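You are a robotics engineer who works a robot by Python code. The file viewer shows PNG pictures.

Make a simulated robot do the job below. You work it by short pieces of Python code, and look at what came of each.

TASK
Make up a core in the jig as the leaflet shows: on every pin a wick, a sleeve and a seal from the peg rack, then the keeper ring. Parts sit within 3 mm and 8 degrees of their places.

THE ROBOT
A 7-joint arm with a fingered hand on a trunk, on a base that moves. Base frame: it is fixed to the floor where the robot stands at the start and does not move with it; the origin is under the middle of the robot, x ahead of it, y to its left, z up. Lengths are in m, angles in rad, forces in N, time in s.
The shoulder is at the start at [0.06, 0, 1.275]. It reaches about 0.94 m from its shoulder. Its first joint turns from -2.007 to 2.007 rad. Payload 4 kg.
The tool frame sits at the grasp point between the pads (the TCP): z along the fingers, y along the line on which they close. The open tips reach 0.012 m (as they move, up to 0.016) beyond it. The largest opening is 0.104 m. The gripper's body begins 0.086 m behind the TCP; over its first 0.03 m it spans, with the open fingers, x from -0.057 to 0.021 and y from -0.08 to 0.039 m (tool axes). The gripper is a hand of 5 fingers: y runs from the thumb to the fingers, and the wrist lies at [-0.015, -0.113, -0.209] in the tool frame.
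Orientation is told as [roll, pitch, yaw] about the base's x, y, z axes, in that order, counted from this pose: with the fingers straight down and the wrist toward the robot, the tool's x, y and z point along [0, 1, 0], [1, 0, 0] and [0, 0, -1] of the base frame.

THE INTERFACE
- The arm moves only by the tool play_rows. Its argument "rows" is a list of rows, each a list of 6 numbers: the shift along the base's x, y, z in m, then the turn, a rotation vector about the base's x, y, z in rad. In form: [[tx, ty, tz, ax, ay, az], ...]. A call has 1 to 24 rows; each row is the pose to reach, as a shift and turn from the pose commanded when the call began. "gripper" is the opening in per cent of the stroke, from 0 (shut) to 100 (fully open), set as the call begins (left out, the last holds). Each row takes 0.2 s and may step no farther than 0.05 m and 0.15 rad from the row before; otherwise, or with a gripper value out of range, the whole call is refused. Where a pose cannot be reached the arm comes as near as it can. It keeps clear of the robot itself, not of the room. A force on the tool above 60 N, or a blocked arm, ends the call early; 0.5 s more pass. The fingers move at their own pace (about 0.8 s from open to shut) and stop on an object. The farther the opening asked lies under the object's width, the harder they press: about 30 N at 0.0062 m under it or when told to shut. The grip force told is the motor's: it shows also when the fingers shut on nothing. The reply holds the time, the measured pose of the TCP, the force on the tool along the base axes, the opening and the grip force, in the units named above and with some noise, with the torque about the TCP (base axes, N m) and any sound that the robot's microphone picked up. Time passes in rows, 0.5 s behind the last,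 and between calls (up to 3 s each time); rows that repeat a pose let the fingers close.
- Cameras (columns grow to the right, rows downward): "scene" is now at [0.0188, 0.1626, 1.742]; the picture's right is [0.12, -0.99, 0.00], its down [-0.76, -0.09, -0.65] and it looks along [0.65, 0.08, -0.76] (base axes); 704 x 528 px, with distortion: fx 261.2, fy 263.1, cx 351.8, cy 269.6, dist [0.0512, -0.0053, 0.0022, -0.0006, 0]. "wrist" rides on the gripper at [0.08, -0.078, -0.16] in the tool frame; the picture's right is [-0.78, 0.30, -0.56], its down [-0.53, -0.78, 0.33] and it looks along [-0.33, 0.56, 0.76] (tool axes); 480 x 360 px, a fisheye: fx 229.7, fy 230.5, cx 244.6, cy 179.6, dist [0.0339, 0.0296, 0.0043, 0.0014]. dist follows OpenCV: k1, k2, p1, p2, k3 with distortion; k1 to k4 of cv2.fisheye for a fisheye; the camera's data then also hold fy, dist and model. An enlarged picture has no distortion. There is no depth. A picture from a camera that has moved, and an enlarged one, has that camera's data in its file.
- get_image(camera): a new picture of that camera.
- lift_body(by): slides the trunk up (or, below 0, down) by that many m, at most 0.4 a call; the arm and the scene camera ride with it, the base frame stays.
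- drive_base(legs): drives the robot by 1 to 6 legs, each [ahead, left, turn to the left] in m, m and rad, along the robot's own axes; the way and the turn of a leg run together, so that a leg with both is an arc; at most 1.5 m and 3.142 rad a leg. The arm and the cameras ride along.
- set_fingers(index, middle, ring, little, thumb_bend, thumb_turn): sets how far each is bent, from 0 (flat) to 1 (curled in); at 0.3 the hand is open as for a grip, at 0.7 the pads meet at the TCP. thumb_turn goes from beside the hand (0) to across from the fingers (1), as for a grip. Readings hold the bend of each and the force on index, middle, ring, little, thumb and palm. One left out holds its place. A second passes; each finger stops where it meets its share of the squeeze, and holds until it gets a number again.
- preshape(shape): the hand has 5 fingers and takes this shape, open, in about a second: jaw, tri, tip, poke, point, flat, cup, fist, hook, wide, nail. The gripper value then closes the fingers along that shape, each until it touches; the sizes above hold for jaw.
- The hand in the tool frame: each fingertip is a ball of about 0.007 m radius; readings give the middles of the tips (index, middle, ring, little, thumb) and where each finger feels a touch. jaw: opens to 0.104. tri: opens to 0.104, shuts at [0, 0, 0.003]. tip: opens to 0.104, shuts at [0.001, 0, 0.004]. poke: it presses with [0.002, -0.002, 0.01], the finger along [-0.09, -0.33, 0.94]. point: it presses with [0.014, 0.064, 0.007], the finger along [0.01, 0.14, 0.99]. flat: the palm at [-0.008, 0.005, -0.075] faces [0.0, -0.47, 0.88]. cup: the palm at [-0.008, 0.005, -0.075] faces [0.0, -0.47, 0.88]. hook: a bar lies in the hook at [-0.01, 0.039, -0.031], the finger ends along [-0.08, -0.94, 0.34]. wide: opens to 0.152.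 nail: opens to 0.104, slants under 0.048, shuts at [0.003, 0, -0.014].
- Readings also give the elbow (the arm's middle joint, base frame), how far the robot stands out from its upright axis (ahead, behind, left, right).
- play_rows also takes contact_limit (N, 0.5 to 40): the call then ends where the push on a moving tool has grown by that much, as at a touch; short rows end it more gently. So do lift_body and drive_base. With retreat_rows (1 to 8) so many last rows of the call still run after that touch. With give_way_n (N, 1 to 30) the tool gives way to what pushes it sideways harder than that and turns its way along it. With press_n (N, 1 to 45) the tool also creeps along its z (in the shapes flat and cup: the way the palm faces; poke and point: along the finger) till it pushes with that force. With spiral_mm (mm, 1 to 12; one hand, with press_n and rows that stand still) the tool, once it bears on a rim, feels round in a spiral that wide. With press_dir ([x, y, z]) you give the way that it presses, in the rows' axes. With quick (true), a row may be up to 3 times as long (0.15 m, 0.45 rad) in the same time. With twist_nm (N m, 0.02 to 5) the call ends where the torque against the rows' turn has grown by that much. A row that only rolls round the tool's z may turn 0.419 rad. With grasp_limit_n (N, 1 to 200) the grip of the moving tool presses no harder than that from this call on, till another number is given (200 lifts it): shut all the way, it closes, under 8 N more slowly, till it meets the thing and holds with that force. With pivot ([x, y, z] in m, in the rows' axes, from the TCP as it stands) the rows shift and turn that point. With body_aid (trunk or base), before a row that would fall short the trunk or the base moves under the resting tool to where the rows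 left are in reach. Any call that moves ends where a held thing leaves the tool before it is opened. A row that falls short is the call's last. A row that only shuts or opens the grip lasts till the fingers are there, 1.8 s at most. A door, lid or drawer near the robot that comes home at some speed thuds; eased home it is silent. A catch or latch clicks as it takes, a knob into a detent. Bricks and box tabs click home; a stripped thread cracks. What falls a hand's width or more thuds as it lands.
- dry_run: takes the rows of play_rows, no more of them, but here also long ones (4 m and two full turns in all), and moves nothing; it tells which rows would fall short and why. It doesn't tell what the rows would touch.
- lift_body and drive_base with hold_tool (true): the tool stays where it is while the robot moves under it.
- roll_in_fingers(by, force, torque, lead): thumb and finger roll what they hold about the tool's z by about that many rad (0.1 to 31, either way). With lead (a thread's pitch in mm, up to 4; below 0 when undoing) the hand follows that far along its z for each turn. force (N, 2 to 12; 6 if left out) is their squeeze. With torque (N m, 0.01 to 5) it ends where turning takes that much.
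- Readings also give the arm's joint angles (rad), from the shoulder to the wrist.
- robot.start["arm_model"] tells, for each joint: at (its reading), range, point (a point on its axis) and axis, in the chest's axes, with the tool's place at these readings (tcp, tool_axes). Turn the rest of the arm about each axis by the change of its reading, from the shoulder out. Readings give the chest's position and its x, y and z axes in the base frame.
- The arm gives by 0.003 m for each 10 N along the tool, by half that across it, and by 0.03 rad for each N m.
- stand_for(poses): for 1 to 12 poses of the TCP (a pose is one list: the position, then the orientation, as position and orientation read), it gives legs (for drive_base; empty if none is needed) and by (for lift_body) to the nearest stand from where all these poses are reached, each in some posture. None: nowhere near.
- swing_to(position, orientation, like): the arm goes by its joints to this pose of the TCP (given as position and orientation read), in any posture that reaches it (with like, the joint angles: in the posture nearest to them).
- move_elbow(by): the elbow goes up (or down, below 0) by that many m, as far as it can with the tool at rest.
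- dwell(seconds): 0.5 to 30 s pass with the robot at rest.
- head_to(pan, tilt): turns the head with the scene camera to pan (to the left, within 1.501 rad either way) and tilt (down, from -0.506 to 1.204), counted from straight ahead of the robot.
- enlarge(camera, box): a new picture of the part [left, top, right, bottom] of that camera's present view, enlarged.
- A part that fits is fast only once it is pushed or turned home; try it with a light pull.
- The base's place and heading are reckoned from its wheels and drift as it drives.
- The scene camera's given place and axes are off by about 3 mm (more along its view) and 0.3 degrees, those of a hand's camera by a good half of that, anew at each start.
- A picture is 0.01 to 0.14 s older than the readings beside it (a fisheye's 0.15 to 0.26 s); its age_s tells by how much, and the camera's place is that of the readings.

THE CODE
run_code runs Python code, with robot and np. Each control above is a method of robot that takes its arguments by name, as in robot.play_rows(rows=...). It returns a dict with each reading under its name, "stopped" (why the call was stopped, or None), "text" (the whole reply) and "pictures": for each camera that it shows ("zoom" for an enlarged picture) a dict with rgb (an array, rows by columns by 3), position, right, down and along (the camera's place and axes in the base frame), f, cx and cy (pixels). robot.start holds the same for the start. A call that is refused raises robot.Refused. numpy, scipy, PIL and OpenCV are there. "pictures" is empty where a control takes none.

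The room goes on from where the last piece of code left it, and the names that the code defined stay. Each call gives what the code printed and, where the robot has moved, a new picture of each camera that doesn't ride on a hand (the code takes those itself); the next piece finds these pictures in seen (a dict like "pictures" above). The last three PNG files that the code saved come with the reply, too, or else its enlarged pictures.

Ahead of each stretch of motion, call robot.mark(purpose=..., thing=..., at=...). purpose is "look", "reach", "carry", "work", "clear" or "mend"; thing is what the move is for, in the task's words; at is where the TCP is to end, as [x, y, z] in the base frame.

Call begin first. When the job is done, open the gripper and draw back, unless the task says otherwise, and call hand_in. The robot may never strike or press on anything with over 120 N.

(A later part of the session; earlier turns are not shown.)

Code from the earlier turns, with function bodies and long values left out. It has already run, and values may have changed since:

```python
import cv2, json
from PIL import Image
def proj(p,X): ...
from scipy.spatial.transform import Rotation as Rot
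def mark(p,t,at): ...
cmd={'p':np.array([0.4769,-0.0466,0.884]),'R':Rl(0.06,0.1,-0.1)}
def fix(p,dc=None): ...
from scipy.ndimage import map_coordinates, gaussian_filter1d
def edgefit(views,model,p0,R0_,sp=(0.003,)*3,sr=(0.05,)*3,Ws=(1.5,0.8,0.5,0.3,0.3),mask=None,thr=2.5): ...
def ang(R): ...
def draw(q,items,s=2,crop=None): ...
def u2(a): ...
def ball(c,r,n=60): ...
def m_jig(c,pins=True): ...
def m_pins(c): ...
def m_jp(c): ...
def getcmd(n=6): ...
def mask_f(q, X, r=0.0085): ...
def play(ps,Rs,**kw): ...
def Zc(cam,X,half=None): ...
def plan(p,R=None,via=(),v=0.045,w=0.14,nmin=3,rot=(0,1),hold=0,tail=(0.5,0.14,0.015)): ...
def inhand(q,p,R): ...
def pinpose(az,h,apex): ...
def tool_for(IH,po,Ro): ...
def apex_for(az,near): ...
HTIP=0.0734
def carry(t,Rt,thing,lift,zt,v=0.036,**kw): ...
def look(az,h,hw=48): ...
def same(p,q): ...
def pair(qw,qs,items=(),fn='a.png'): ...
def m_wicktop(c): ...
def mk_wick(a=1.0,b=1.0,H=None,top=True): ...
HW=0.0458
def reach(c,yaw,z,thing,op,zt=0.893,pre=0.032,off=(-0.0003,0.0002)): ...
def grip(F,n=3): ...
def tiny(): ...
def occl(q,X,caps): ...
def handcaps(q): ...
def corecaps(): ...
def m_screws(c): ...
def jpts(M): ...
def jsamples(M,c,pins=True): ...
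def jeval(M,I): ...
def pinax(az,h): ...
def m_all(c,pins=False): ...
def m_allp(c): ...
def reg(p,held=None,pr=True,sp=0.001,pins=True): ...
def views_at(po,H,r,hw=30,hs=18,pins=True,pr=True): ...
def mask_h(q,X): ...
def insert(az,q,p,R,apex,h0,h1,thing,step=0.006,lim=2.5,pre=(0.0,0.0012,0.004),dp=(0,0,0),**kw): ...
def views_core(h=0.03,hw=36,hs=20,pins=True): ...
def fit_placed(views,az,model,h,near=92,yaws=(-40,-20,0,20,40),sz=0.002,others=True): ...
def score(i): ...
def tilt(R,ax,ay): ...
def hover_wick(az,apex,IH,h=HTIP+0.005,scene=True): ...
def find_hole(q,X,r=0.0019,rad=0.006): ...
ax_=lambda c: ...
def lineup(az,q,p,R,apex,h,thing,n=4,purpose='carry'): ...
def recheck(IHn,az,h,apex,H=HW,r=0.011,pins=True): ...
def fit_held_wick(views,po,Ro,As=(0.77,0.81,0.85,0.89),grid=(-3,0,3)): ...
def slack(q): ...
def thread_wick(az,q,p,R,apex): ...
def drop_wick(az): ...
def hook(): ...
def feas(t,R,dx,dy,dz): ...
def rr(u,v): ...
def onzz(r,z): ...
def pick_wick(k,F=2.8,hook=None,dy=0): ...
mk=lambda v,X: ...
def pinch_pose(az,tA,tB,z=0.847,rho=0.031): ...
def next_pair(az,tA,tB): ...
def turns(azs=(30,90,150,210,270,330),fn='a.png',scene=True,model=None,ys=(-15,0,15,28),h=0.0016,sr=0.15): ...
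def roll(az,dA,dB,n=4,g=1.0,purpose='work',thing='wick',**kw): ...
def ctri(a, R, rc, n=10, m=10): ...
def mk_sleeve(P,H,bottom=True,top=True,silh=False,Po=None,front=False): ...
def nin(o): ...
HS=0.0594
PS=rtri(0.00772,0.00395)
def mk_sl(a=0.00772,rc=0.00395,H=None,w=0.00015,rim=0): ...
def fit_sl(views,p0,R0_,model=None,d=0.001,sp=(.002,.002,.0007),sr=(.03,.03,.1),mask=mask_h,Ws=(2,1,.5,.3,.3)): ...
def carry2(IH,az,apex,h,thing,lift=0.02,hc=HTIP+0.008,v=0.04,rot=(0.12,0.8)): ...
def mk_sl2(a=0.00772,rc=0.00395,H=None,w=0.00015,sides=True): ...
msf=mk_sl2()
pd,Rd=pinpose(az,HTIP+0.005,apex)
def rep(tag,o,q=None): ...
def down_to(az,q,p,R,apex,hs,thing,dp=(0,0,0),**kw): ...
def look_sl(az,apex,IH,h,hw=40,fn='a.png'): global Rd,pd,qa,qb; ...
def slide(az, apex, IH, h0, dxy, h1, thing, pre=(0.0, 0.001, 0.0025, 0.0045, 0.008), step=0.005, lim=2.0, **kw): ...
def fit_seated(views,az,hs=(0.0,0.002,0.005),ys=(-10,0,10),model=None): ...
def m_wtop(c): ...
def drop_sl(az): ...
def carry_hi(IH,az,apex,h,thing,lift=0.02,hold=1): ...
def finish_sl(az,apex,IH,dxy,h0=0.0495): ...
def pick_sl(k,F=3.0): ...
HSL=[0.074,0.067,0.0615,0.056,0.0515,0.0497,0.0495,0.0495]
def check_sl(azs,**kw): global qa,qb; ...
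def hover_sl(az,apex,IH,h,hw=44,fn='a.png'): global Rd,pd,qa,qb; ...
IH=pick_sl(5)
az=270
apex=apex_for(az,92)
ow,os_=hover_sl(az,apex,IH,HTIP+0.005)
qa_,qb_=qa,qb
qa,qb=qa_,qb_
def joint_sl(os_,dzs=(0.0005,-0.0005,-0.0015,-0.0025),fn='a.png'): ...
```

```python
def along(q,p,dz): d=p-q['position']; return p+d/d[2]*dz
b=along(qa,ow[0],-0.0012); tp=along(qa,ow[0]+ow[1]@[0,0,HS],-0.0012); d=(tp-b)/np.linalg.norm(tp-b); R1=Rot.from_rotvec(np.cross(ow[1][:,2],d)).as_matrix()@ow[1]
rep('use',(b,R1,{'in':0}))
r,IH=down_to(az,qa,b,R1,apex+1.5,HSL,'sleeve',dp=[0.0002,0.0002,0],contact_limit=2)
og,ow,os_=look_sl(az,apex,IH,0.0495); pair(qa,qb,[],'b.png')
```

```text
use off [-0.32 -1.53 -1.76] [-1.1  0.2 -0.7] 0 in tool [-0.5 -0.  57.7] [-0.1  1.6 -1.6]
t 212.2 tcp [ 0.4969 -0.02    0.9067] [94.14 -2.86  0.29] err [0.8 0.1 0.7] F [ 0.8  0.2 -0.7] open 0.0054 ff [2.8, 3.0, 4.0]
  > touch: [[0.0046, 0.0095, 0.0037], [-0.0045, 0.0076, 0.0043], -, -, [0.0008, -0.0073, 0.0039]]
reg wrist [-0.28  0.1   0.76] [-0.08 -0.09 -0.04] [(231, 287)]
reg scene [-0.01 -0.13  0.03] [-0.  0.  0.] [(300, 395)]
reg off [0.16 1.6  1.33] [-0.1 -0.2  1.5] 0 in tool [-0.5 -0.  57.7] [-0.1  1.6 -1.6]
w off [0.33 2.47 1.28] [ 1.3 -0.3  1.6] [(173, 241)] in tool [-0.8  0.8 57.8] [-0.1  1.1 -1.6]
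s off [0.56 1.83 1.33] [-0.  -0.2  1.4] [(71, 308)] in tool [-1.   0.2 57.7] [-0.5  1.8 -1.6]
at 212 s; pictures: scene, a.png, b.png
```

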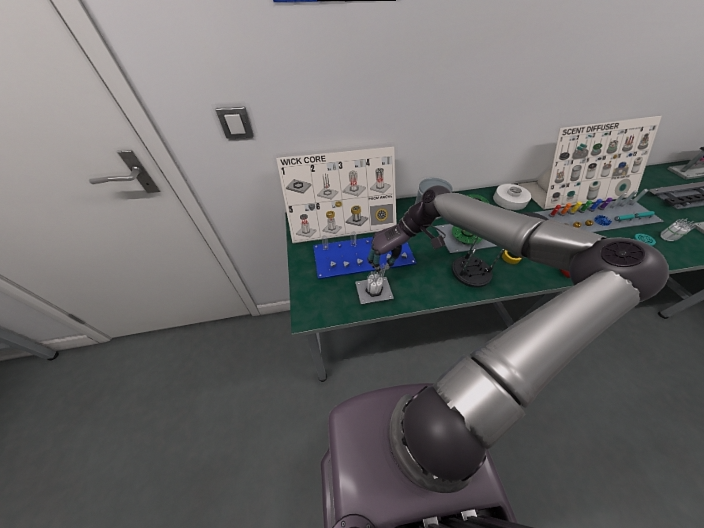

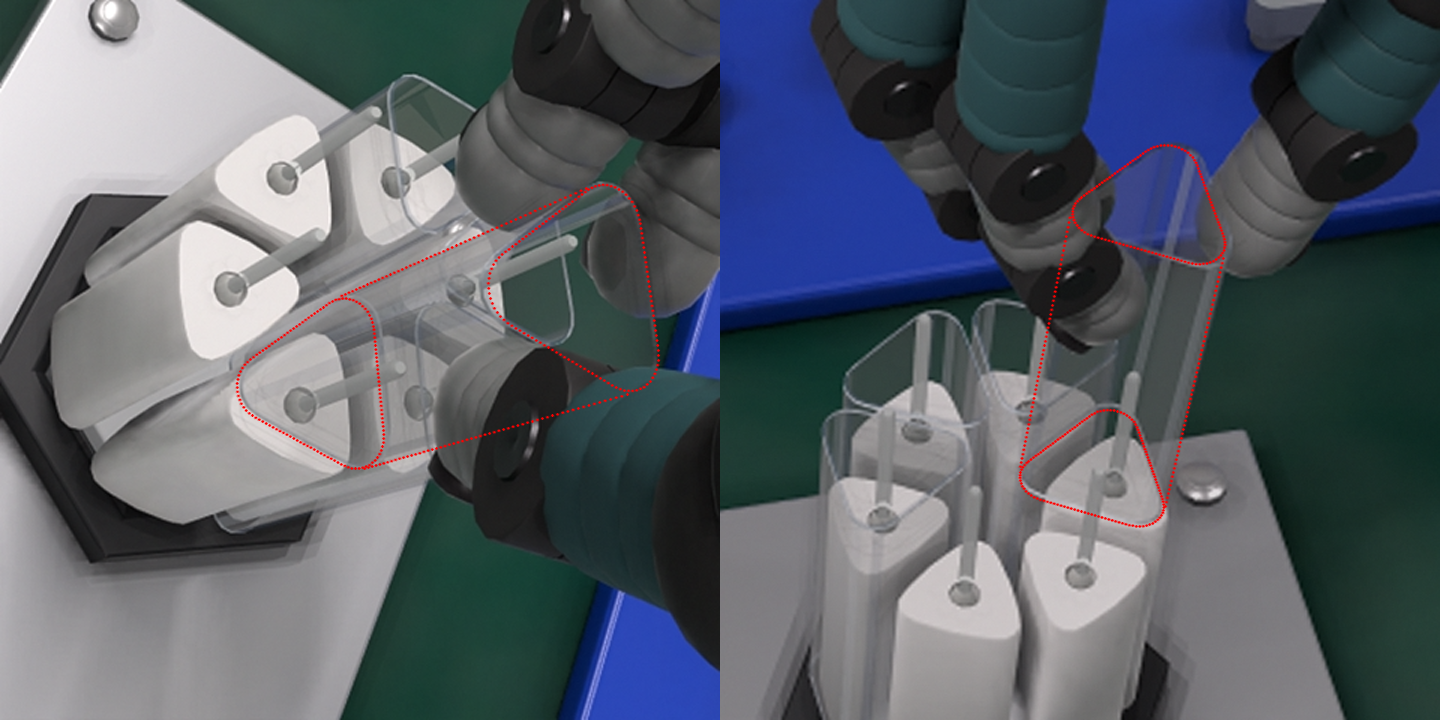

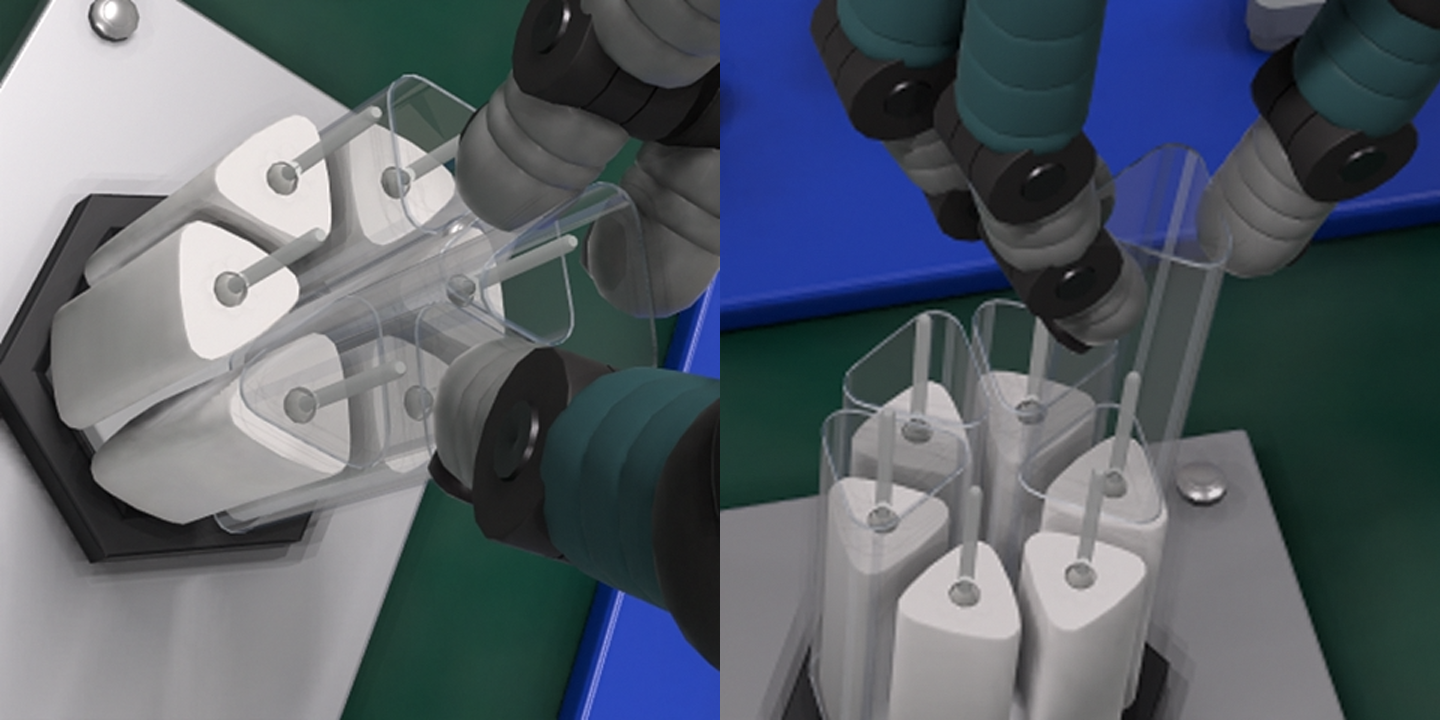

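```python
os_=fit_sl([qb],ow[0],ow[1],msf,d=0.0006,sp=(.002,.002,.0002),sr=(.02,.02,.03),Ws=(1,.5,.3,.3)); rep('s',os_)
oj=joint_sl(os_,dzs=(0.001,0,-0.001))
def nudge(az,apex,o,h,thing,g=0.8,n=2):
    pd,Rd=pinpose(az,h,apex); IHn=inhand(qa,o[0],o[1]); b=cmd['p']+cmd['R']@IHn[0]
    d=(pd-o[0])*[g,g,0.6]; rv=Rot.from_matrix(Rd@o[1].T).as_rotvec()*0.7; ps=[];Rs=[]
    for s in [0.45,0.85,1]+[1]*n:
        R_=Rot.from_rotvec(rv*s).as_matrix()@cmd['R']; ps.append(b+d*s-R_@IHn[0]); Rs.append(R_)
    mark('carry',thing,ps[-1]); play(ps,Rs); return IHn
IH=nudge(az,apex+1.5,ow,0.0497,'sleeve'); og,ow,os_=look_sl(az,apex,IH,0.0495)
```

```text
s off [0.25 2.26 1.28] [ 1.5 -0.3  1.2] [(128, 311)] in tool [-0.7  0.6 57.8] [ 0.1  0.7 -1.6]
j off [0.14 2.31 1.69] [ 1.4 -0.7  0.5] [(165, 245), (103, 311)] in tool [-0.6  0.7 57.4] [ 0.5  0.8 -2. ]
j off [0.18 2.38 1.53] [ 1.5 -0.4  1.1] [(168, 243), (110, 312)] in tool [-0.6  0.7 57.6] [ 0.2  0.7 -1.8]
j off [0.2  2.39 1.5 ] [ 1.5 -0.4  1.1] [(165, 244), (111, 312)] in tool [-0.6  0.7 57.6] [ 0.2  0.8 -1.8]
t 213.3 tcp [ 0.4982 -0.0224  0.9053] [94.08 -2.06  0.57] err [ 2.3 -1.3 -0.1] F [ 0.  -0.2  0.1] open 0.0054 ff [2.8, 3.1, 4.1]
  > touch: [[0.006, 0.0088, 0.0045], [-0.0038, 0.0084, 0.0047], -, -, [-0.0001, -0.0068, 0.0044]]
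reg wrist [-0.52 -0.38  0.06] [-0.06 -0.05 -0.03] [(238, 285)]
reg scene [-0.01 -0.12  0.03] [-0.  0.  0.] [(300, 393)]
reg off [-0.12 -0.02 -0.07] [ 0.4 -0.1  1.5] 0 in tool [-0.8  0.8 57.8] [-0.1  1.1 -1.6]
w off [ 0.5   0.69 -0.1 ] [ 1.1 -0.7  1.5] [(141, 241)] in tool [-1.4  1.5 57.9] [-0.1  1.  -1.5]
s off [-0.31 -0.61 -0.07] [ 0.4 -0.1  1.5] [(93, 311)] in tool [-0.5  0.2 57.8] [ 0.2  0.5 -1.6]
at 213 s; pictures: scene, a.png
```

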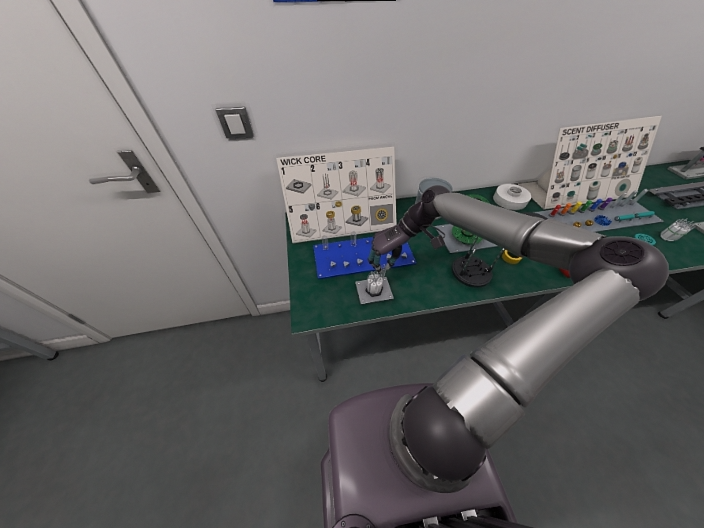

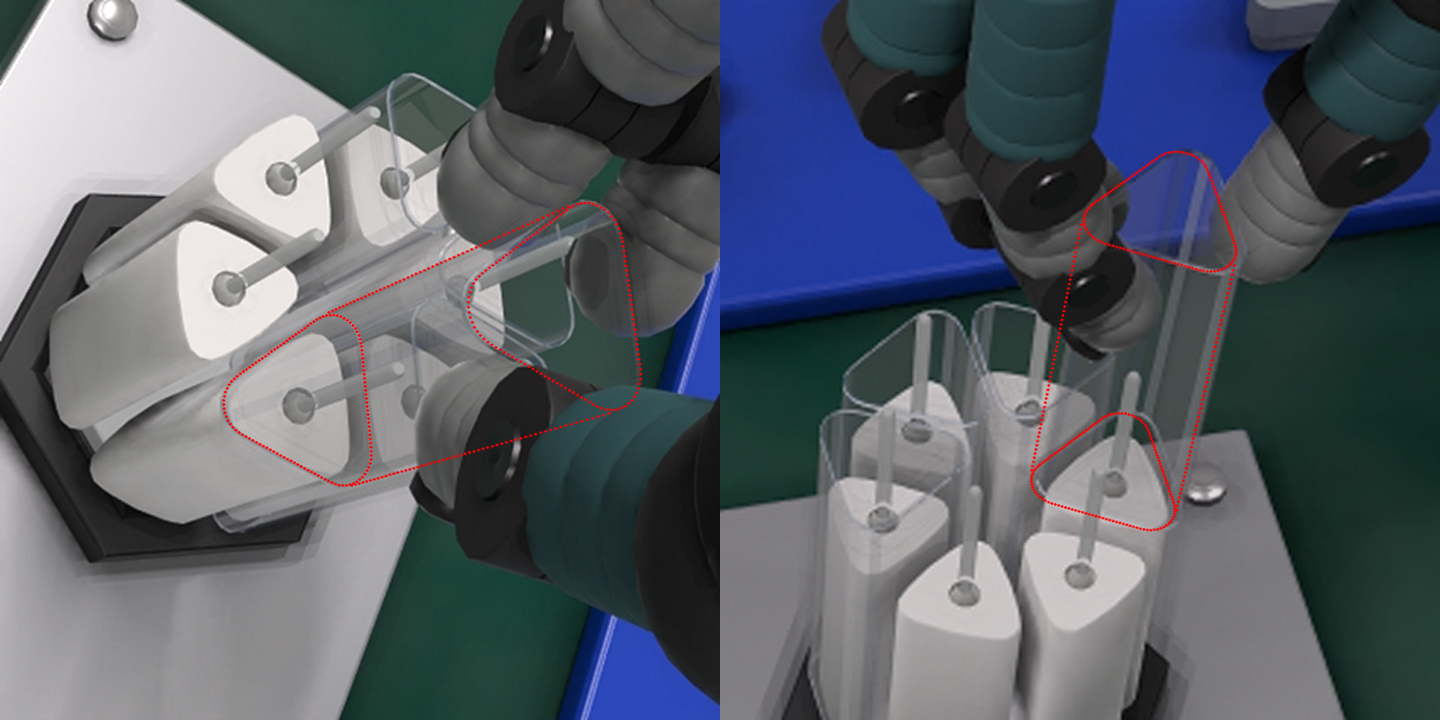

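```python
os_=fit_sl([qb],ow[0],ow[1],msf,d=0.0006,sp=(.002,.002,.0002),sr=(.02,.02,.03),Ws=(1,.5,.3,.3)); rep('s',os_)
oj=joint_sl(os_,dzs=(0.001,0,-0.001))
p_,R__=fit_placed([qa,qb],az,m_wtop,0.0016,yaws=(3,),sz=0.0005); print('wick top',np.round((p_+R__@[0,0,HW]-pinax(az,0.0474))*1000,2))
Image.fromarray(np.hstack([cv2.resize(qa['rgb'][180:360,120:300],(720,720),interpolation=cv2.INTER_CUBIC),cv2.resize(qb['rgb'][260:440,280:460],(720,720),interpolation=cv2.INTER_CUBIC)])).save('b.png')
```

```text
s off [ 1.22  2.28 -0.1 ] [ 1.6 -0.6  1.4] [(120, 307)] in tool [-2.3  3.  57.9] [-1.   2.  -1.5]
j off [0.27 2.34 0.67] [ 1.7 -0.1 -1.2] [(97, 240), (105, 307)] in tool [-1.3  3.2 57.2] [-0.4  2.1 -2.2]
j off [ 1.14  2.02 -0.2 ] [ 1.4 -0.7 -0.7] [(101, 238), (102, 307)] in tool [-2.2  2.7 58. ] [-0.7  2.1 -1.4]
j off [ 2.13  1.94 -2.45] [ 0.6 -1.1  5.7] [(130, 224), (73, 294)] in tool [-3.2  2.5 60.2] [-1.6  2.5  0.9]
pin 270 off [-0.01  0.08 -0.24] turn [0.2 0.1 4.5] [(81, 105), (74, 105)]
wick top [ 0.12  0.14 -0.25]
at 213 s; pictures: a.png, b.png
```

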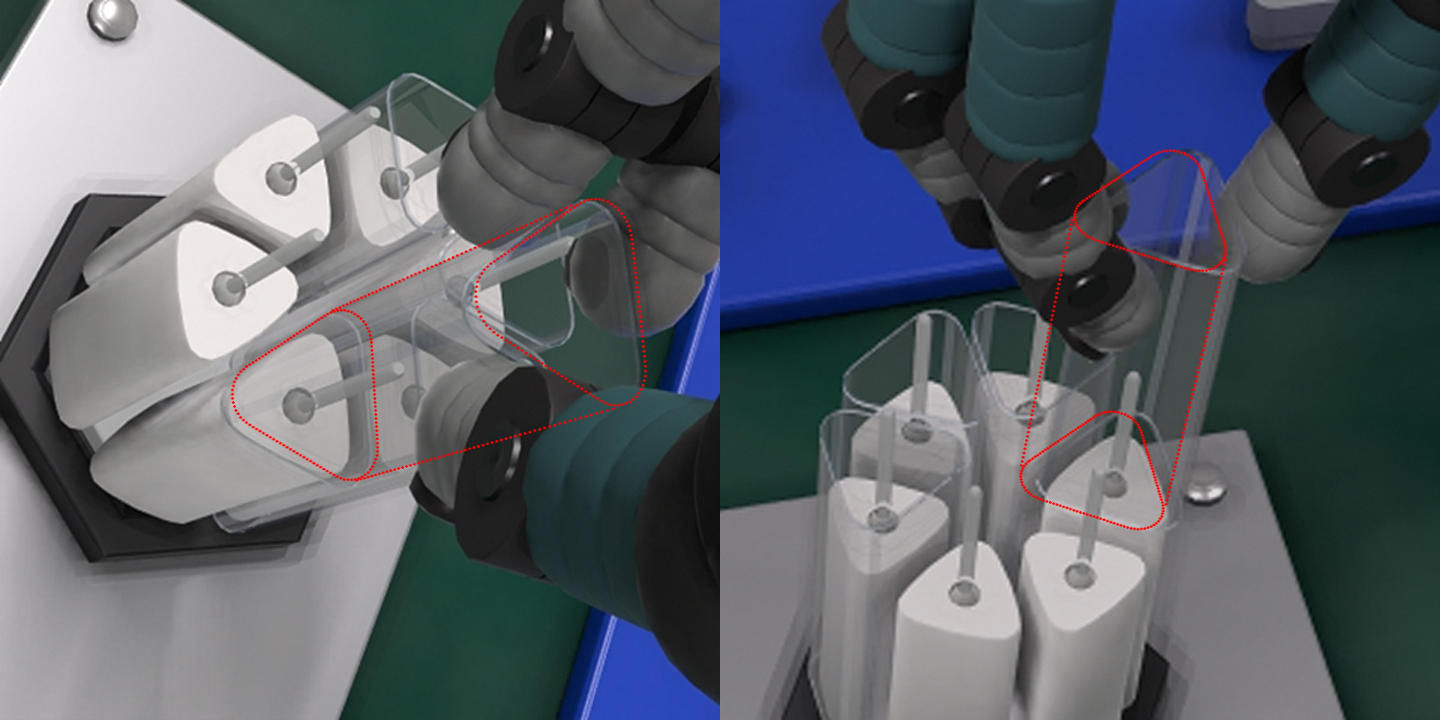

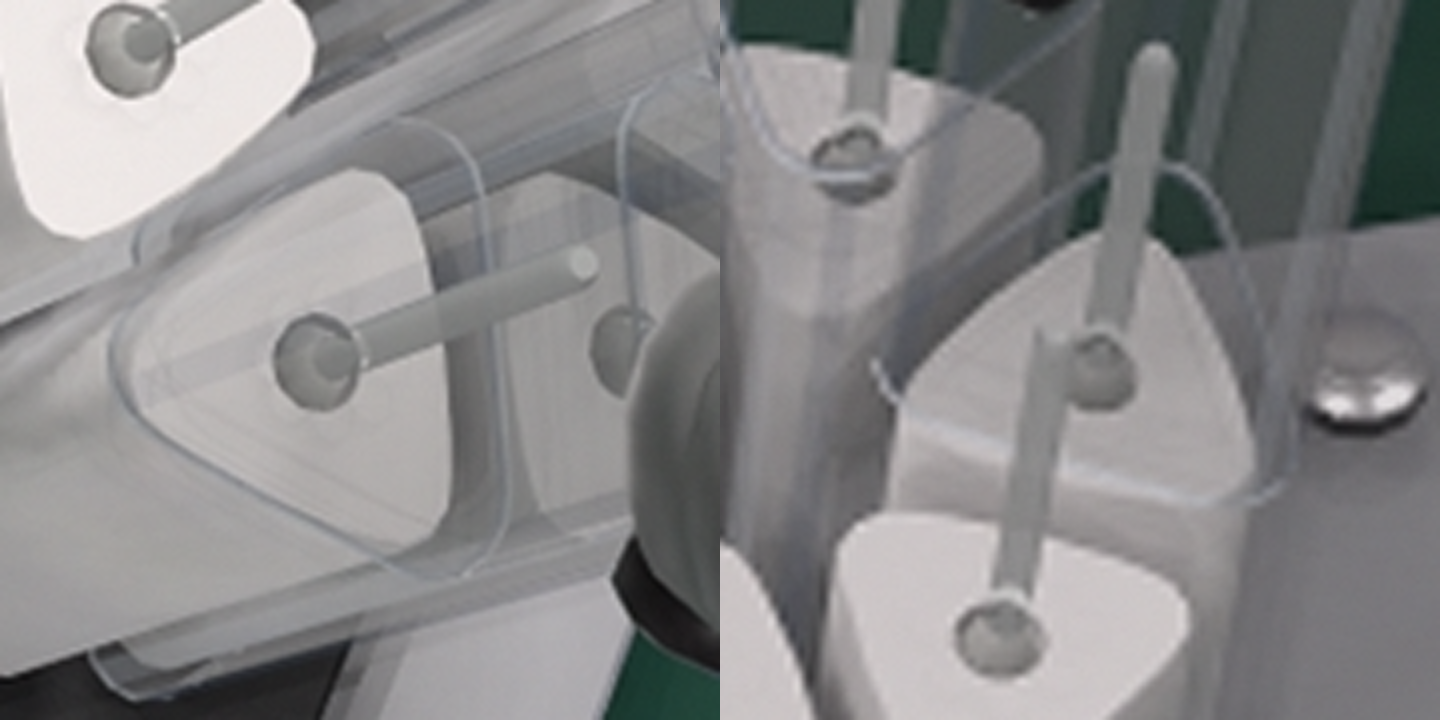

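```python
def chroma(q): im=q['rgb'].astype(np.float32); return np.clip((im[...,2]-im[...,0])*6+110,0,255).astype(np.uint8)
Image.fromarray(np.hstack([cv2.resize(chroma(qa),(720,720),interpolation=cv2.INTER_CUBIC),cv2.resize(chroma(qb)[:,88:616],(720,720),interpolation=cv2.INTER_CUBIC)])).save('b.png')
def search(q,X,T,K,W,img=None,thr=2.5):
    uv=proj(q,X); t=proj(q,X+T*1e-4)-uv; t/=np.linalg.norm(t,axis=1)[:,None]+1e-12; n=np.c_[-t[:,1],t[:,0]]
    mm=q['f']/np.linalg.norm(X.mean(0)-q['position'])/1000; Wp=max(W*mm,1.5)
    s=np.arange(-Wp-4,Wp+4.01,0.25); I=0
    im=q['rgb'].astype(float)
    for o in (-1.5,0,1.5):
        g=uv[:,None]+n[:,None]*s[None,:,None]+t[:,None]*o
        I=I+np.stack([map_coordinates(im[...,c],[g[...,1],g[...,0]],order=1,mode='nearest') for c in range(3)],-1)/3
    sg=4*max(0.8,q['f']/(1700 if q['cam']=='wrist' else 1900))
    e0=np.linalg.norm(gaussian_filter1d(I,sg,axis=1,order=1),axis=2)*4/1.7
    L=gaussian_filter1d(I.mean(2),sg*0.8,axis=1); w=int(sg*2.6)
    a,b=L-np.roll(L,w,1),L-np.roll(L,-w,1); two=np.maximum(np.minimum(a,b),0)+0.7*np.maximum(np.minimum(-a,-b),0)*(L>140)
    C=gaussian_filter1d(I[...,2]-I[...,0],sg,axis=1); w2=int(sg*3.2); ch=np.maximum(np.minimum(C-np.roll(C,w2,1),C-np.roll(C,-w2,1)),0)
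    e1=gaussian_filter1d(two*0.6+ch*1.5*(C<45),sg*0.5,axis=1)
    e=np.where(K[:,None]==1,e1,e0)
    pk=(e>=np.roll(e,1,1))&(e>=np.roll(e,-1,1))&(np.abs(s)<=Wp)[None]
    sc=np.where(pk,np.minimum(e,25)**0.7*np.exp(-0.5*(s/(0.7*Wp))**2),0); j=sc.argmax(1); st=e[np.arange(len(e)),j]
    H_,W_=im.shape[:2]
    ok=(sc.max(1)>0)&(st>thr)&(uv[:,0]>2)&(uv[:,1]>2)&(uv[:,0]<W_-3)&(uv[:,1]<H_-3)
    return uv+n*s[j][:,None],n,ok,mm,np.minimum(1,st/10)
ow=fit_sl([qa],og[0],og[1],msf,d=0.0005,sp=(.001,.001,.0002),sr=(.02,.02,.03),Ws=(1,.5,.3,.3)); rep('w',ow)
os_=fit_sl([qb],og[0],og[1],msf,d=0.0005,sp=(.002,.002,.0002),sr=(.02,.02,.03),Ws=(1,.5,.3,.3)); rep('s',os_)
oj=joint_sl(os_,dzs=(0.001,0,-0.001))
```

```text
w off [ 0.36  0.47 -0.05] [ 1.  -0.7  1.5] [(211, 241)] in tool [-1.3  1.3 57.8] [ 0.1  0.9 -1.6]
s off [ 0.42 -0.05 -0.07] [ 1.1 -0.9  2. ] [(89, 311)] in tool [-1.3  0.7 57.8] [ 0.2  0.3 -1.6]
j off [0.15 0.16 0.77] [ 1.3 -0.9  1.6] [(190, 244), (71, 315)] in tool [-1.1  1.  57. ] [ 0.5  0.4 -2.4]
j off [0.16 0.18 0.69] [ 1.3 -0.9  1.7] [(184, 243), (70, 314)] in tool [-1.1  1.  57.1] [ 0.5  0.4 -2.3]
j off [0.35 0.07 0.61] [ 1.5 -1.1 -0.3] [(141, 243), (85, 312)] in tool [-1.3  0.9 57.1] [ 0.6  0.1 -2.2]
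at 213 s; pictures: b.png, a.png
```

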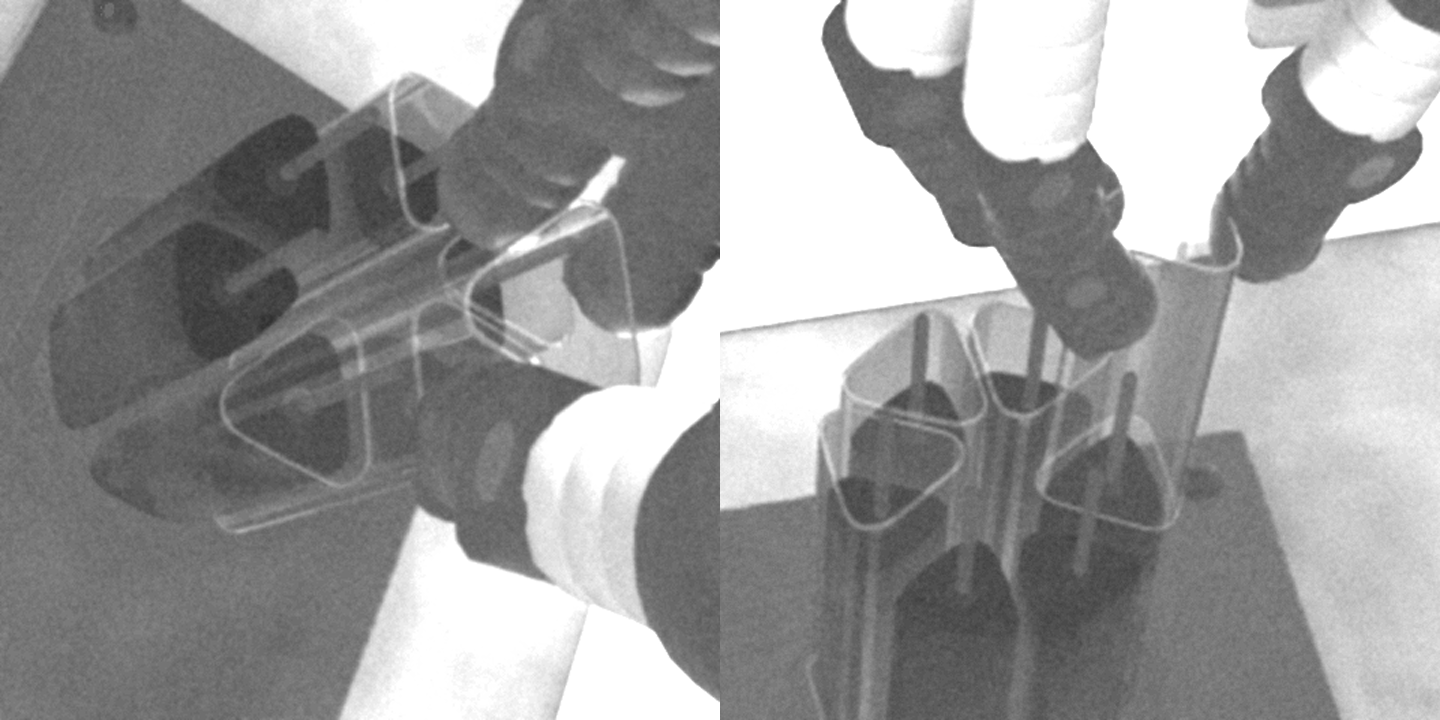

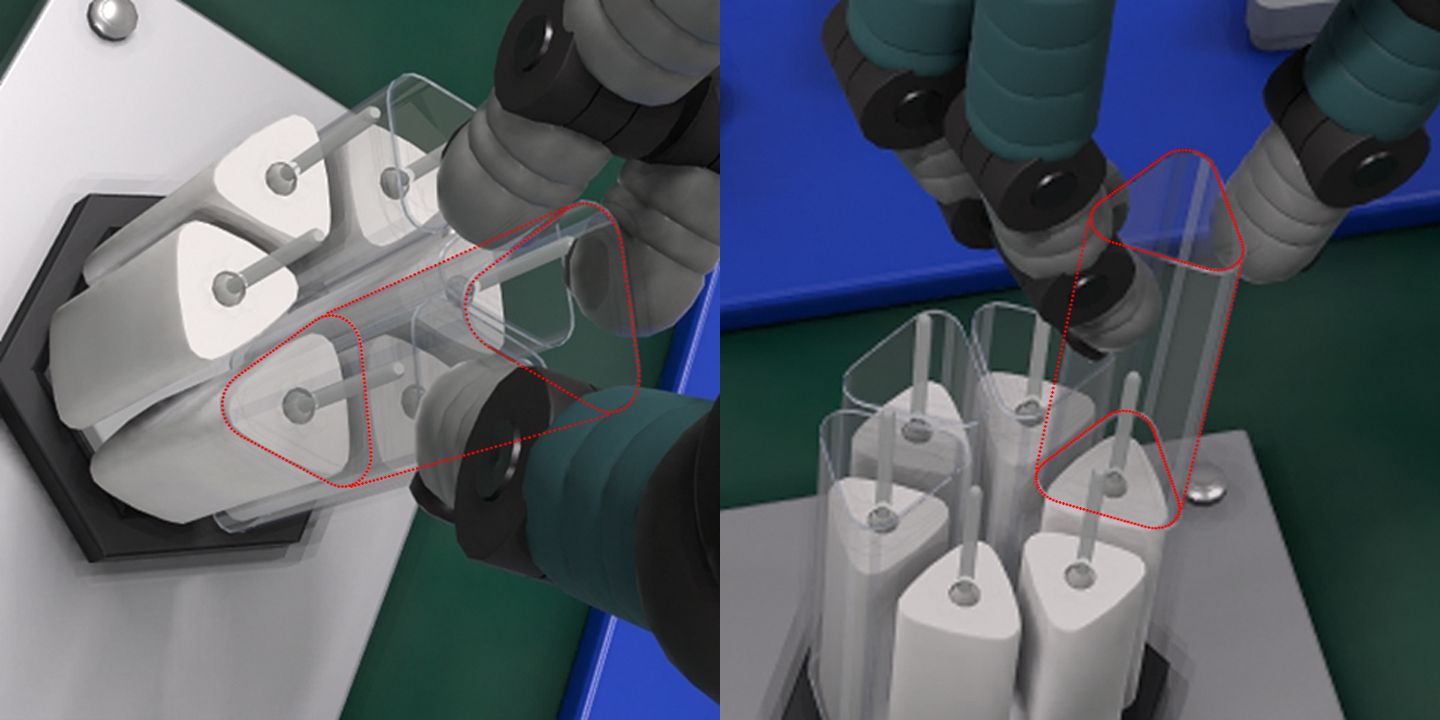

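```python
IH=inhand(qa,ow[0],ow[1])
ok=finish_sl(az,apex,IH,[-0.0001,0.0])
if ok: drop_sl(az); check_sl([30,330,90,270],hs=(0.0016,0.004))
```

```text
STOPPED stopped in row 5: the force on the tool changed by as much as was asked; the commanded pose now lies on the row's line, as far along as the tool got
t 214.8 tcp [ 0.4949 -0.0207  0.9013] [94.08 -2.06  0.57] err [-1.1  0.1  0.1] F [-0.3  1.5  0.3] open 0.0054 ff [2.9, 3.3, 4.2]
  > touch: [[0.0051, 0.0095, 0.0042], [-0.0045, 0.008, 0.0054], -, -, [0.0007, -0.0066, 0.004]]
top moved 0.2 [(50, 65)] turned -0.4
at 215 s; pictures: scene, c.png
```

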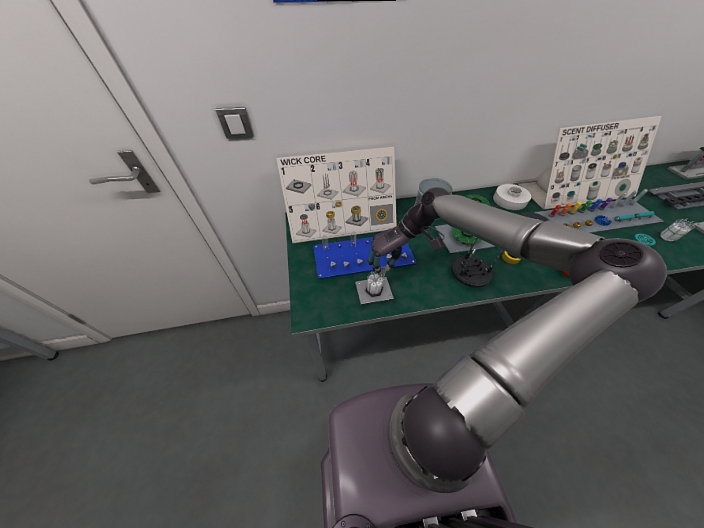

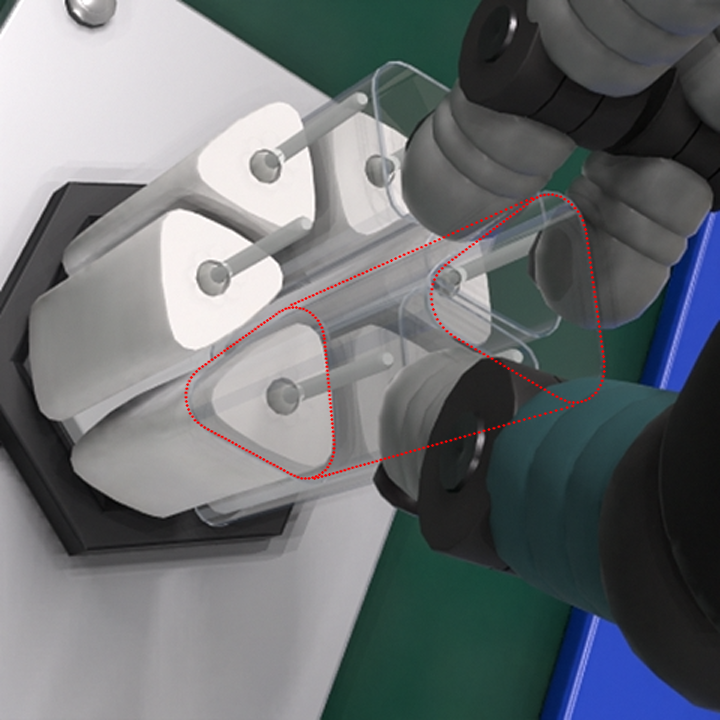

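```python
hn=(cmd['p']+cmd['R']@IH[0]-pinax(az,0))[2]; print(hn)
og,ow,os_=look_sl(az,apex,IH,hn)
p_,R__=fit_placed([qa,qb],az,m_wtop,0.0016,yaws=(3,),sz=0.0005); print('wick top',np.round((p_+R__@[0,0,HW]-pinax(az,0.0474))*1000,2))
Image.fromarray(np.hstack([cv2.resize(qa['rgb'][180:360,120:300],(720,720),interpolation=cv2.INTER_CUBIC),cv2.resize(qb['rgb'][260:440,280:460],(720,720),interpolation=cv2.INTER_CUBIC)])).save('b.png')
```

```text
0.045128222730233536
reg wrist [-1.48 -0.39  0.  ] [-0.06 -0.04 -0.04] [(231, 285)]
reg scene [-0.   -0.13  0.02] [-0.  0.  0.] [(299, 391)]
reg off [-0.46  0.73  0.02] [ 1.  -0.7  1.4] 0 in tool [-1.3  1.3 57.8] [ 0.1  0.9 -1.6]
w off [0.13 0.58 0.01] [ 0.8 -1.4  1.3] [(206, 240)] in tool [-1.9  1.1 57.8] [ 0.2  1.  -1.6]
s off [0.15 0.07 0.02] [ 1.  -0.7  1.6] [(81, 311)] in tool [-1.8  0.6 57.8] [-0.5  0.2 -1.6]
pin 270 off [-0.18 -0.05 -0.13] turn [0.1 0.1 5.4] [(59, 105), (68, 105)]
wick top [-0.1   0.07 -0.14]
at 215 s; pictures: a.png, b.png
```

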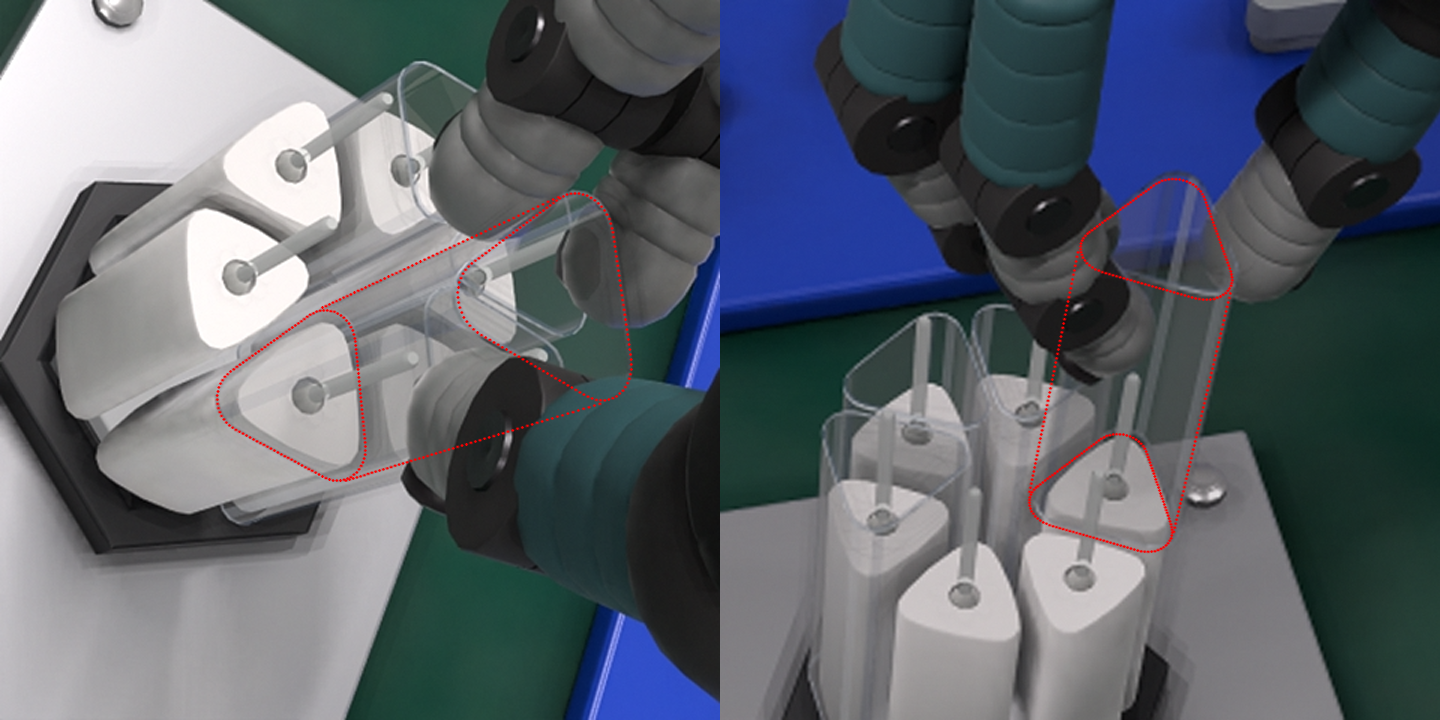

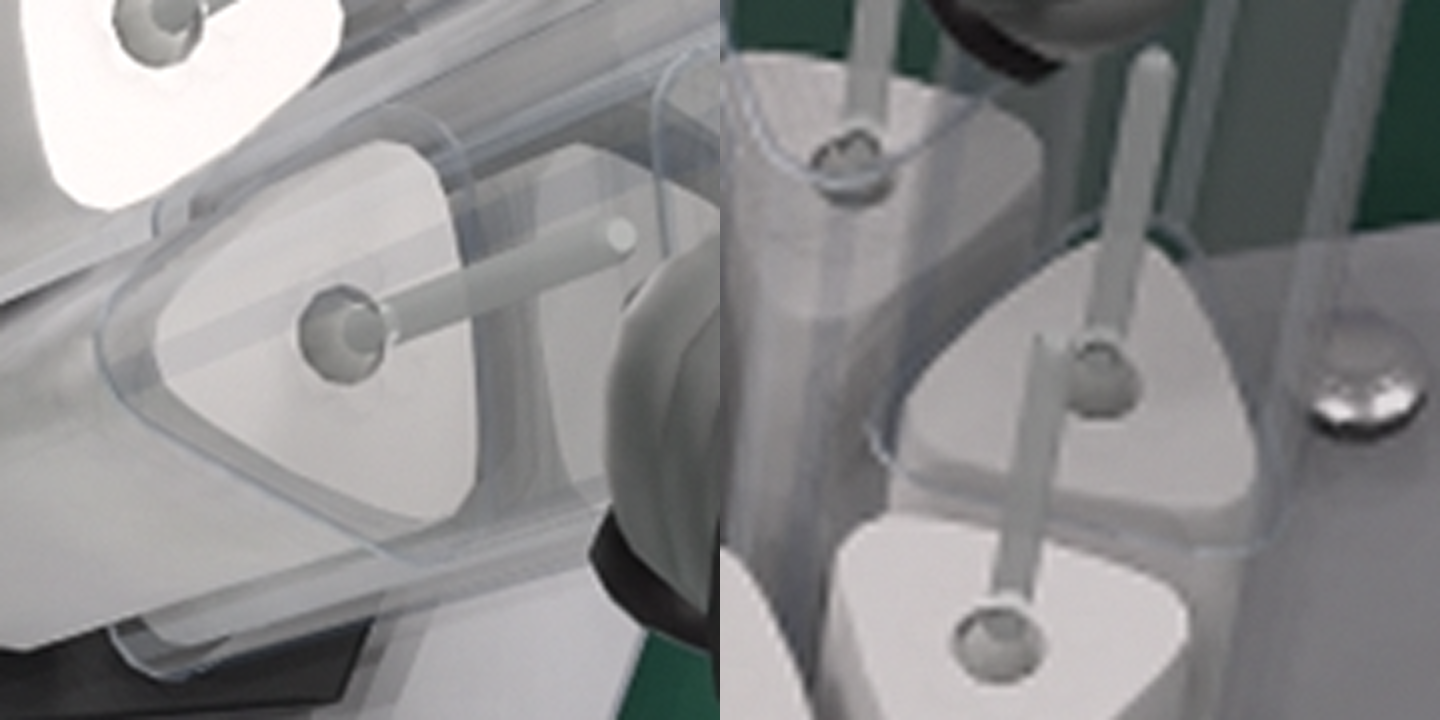

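```python
def finish_sl(az,apex,IH,dxy,h0=0.0495,lim=2.8,pre=(0.0008,0.0022,0.0042,0.008)):
    h1=h0-(cmd['p'][2]-0.8846)
    r=slide(az,apex,IH,h0,dxy,h1,'sleeve',pre=pre,lim=lim)
    q=fix(Zc('wrist',cmd['p']+cmd['R']@[0,0,0.025],40)); po,Ro=cmd['p']+cmd['R']@IH[0],cmd['R']@IH[1]
    mt=mk_sleeve(PS,0.0,bottom=False); T0=po+Ro@[0,0,HS]
    o=edgefit([q],mt,T0,Ro,sp=(.0015,.0015,.0015),sr=(.02,.02,.1),Ws=(2.5,1.2,.5,.3),thr=1.2,mask=mask_h)
    mv=np.linalg.norm(proj(q,o[0])[0]-proj(q,T0)[0])/q['f']*0.19*1000; print('top moved',round(mv,1),o[2]['in'],'turned',np.round(ang(Ro.T@o[1])[2],1))
    Image.fromarray(draw(q,[(msf,po,Ro)],1.5)).save('c.png')
    return (not r['stopped']) and mv<1.2
ok=finish_sl(az,apex,IH,[0.0005,0.0001],h0=hn,pre=(0.002,0.005))
if ok: drop_sl(az); check_sl([30,330,90,270],hs=(0.0016,0.004))
```

```text
t 216.9 tcp [ 0.4964 -0.0217  0.8851] [94.08 -2.06  0.57] err [-0.1 -1.4  0.5] F [0.7 0.9 0.6] open 0.0066 ff [3.1, 3.3, 3.9]
  > touch: [[0.0051, 0.0097, 0.0042], [-0.0033, 0.0084, 0.0039], -, -, [0.0012, -0.008, 0.003]]
top moved 0.5 [(48, 64)] turned 1.3
t 218.9 tcp [ 0.4957 -0.02    0.8886] [94.08 -2.06  0.57] err [-0.9  0.3 -1. ] F [ 0.8  0.1 -1. ] open 0.0283 ff [0.0, 0.0, 0.1]
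sleeve 30 foot [ 0.5 -0.1  1.7] top [-0.5 -0.4  1.7] turn [-0.9 -0.1  3.1] [(124, 199), (35, 104)]
pin 30 off [-0.21 -0.22 -0.02] turn [0.1 0.1 5. ] [(69, 105), (51, 78)]
sleeve 330 foot [-0.4  0.3  1.4] top [0.  0.4 1.3] turn [0.2 0.4 1.7] [(124, 173), (27, 75)]
pin 330 off [-0.08 -0.02 -0.32] turn [-0.2  0.3  1.8] [(78, 95), (25, 35)]
sleeve 90 foot [-0.  -0.6  1.4] top [ 0.  -0.4  1.4] turn [-0.1  0.1  0.3] [(98, 138), (58, 271)]
pin 90 off [-0.12 -0.09  0.03] turn [ 0.  -0.   2.1] [(63, 83), (71, 105)]
sleeve 270 foot [0.6 0.3 0.7] top [0.8 0.4 0.7] turn [0.1 0.  3.1] [(238, 288), (25, 232)]
pin 270 off [-0.15 -0.11 -0.09] turn [0.4 0.2 3.8] [(69, 103), (73, 105)]
at 219 s; pictures: scene, c.png, a.png, b.png
```

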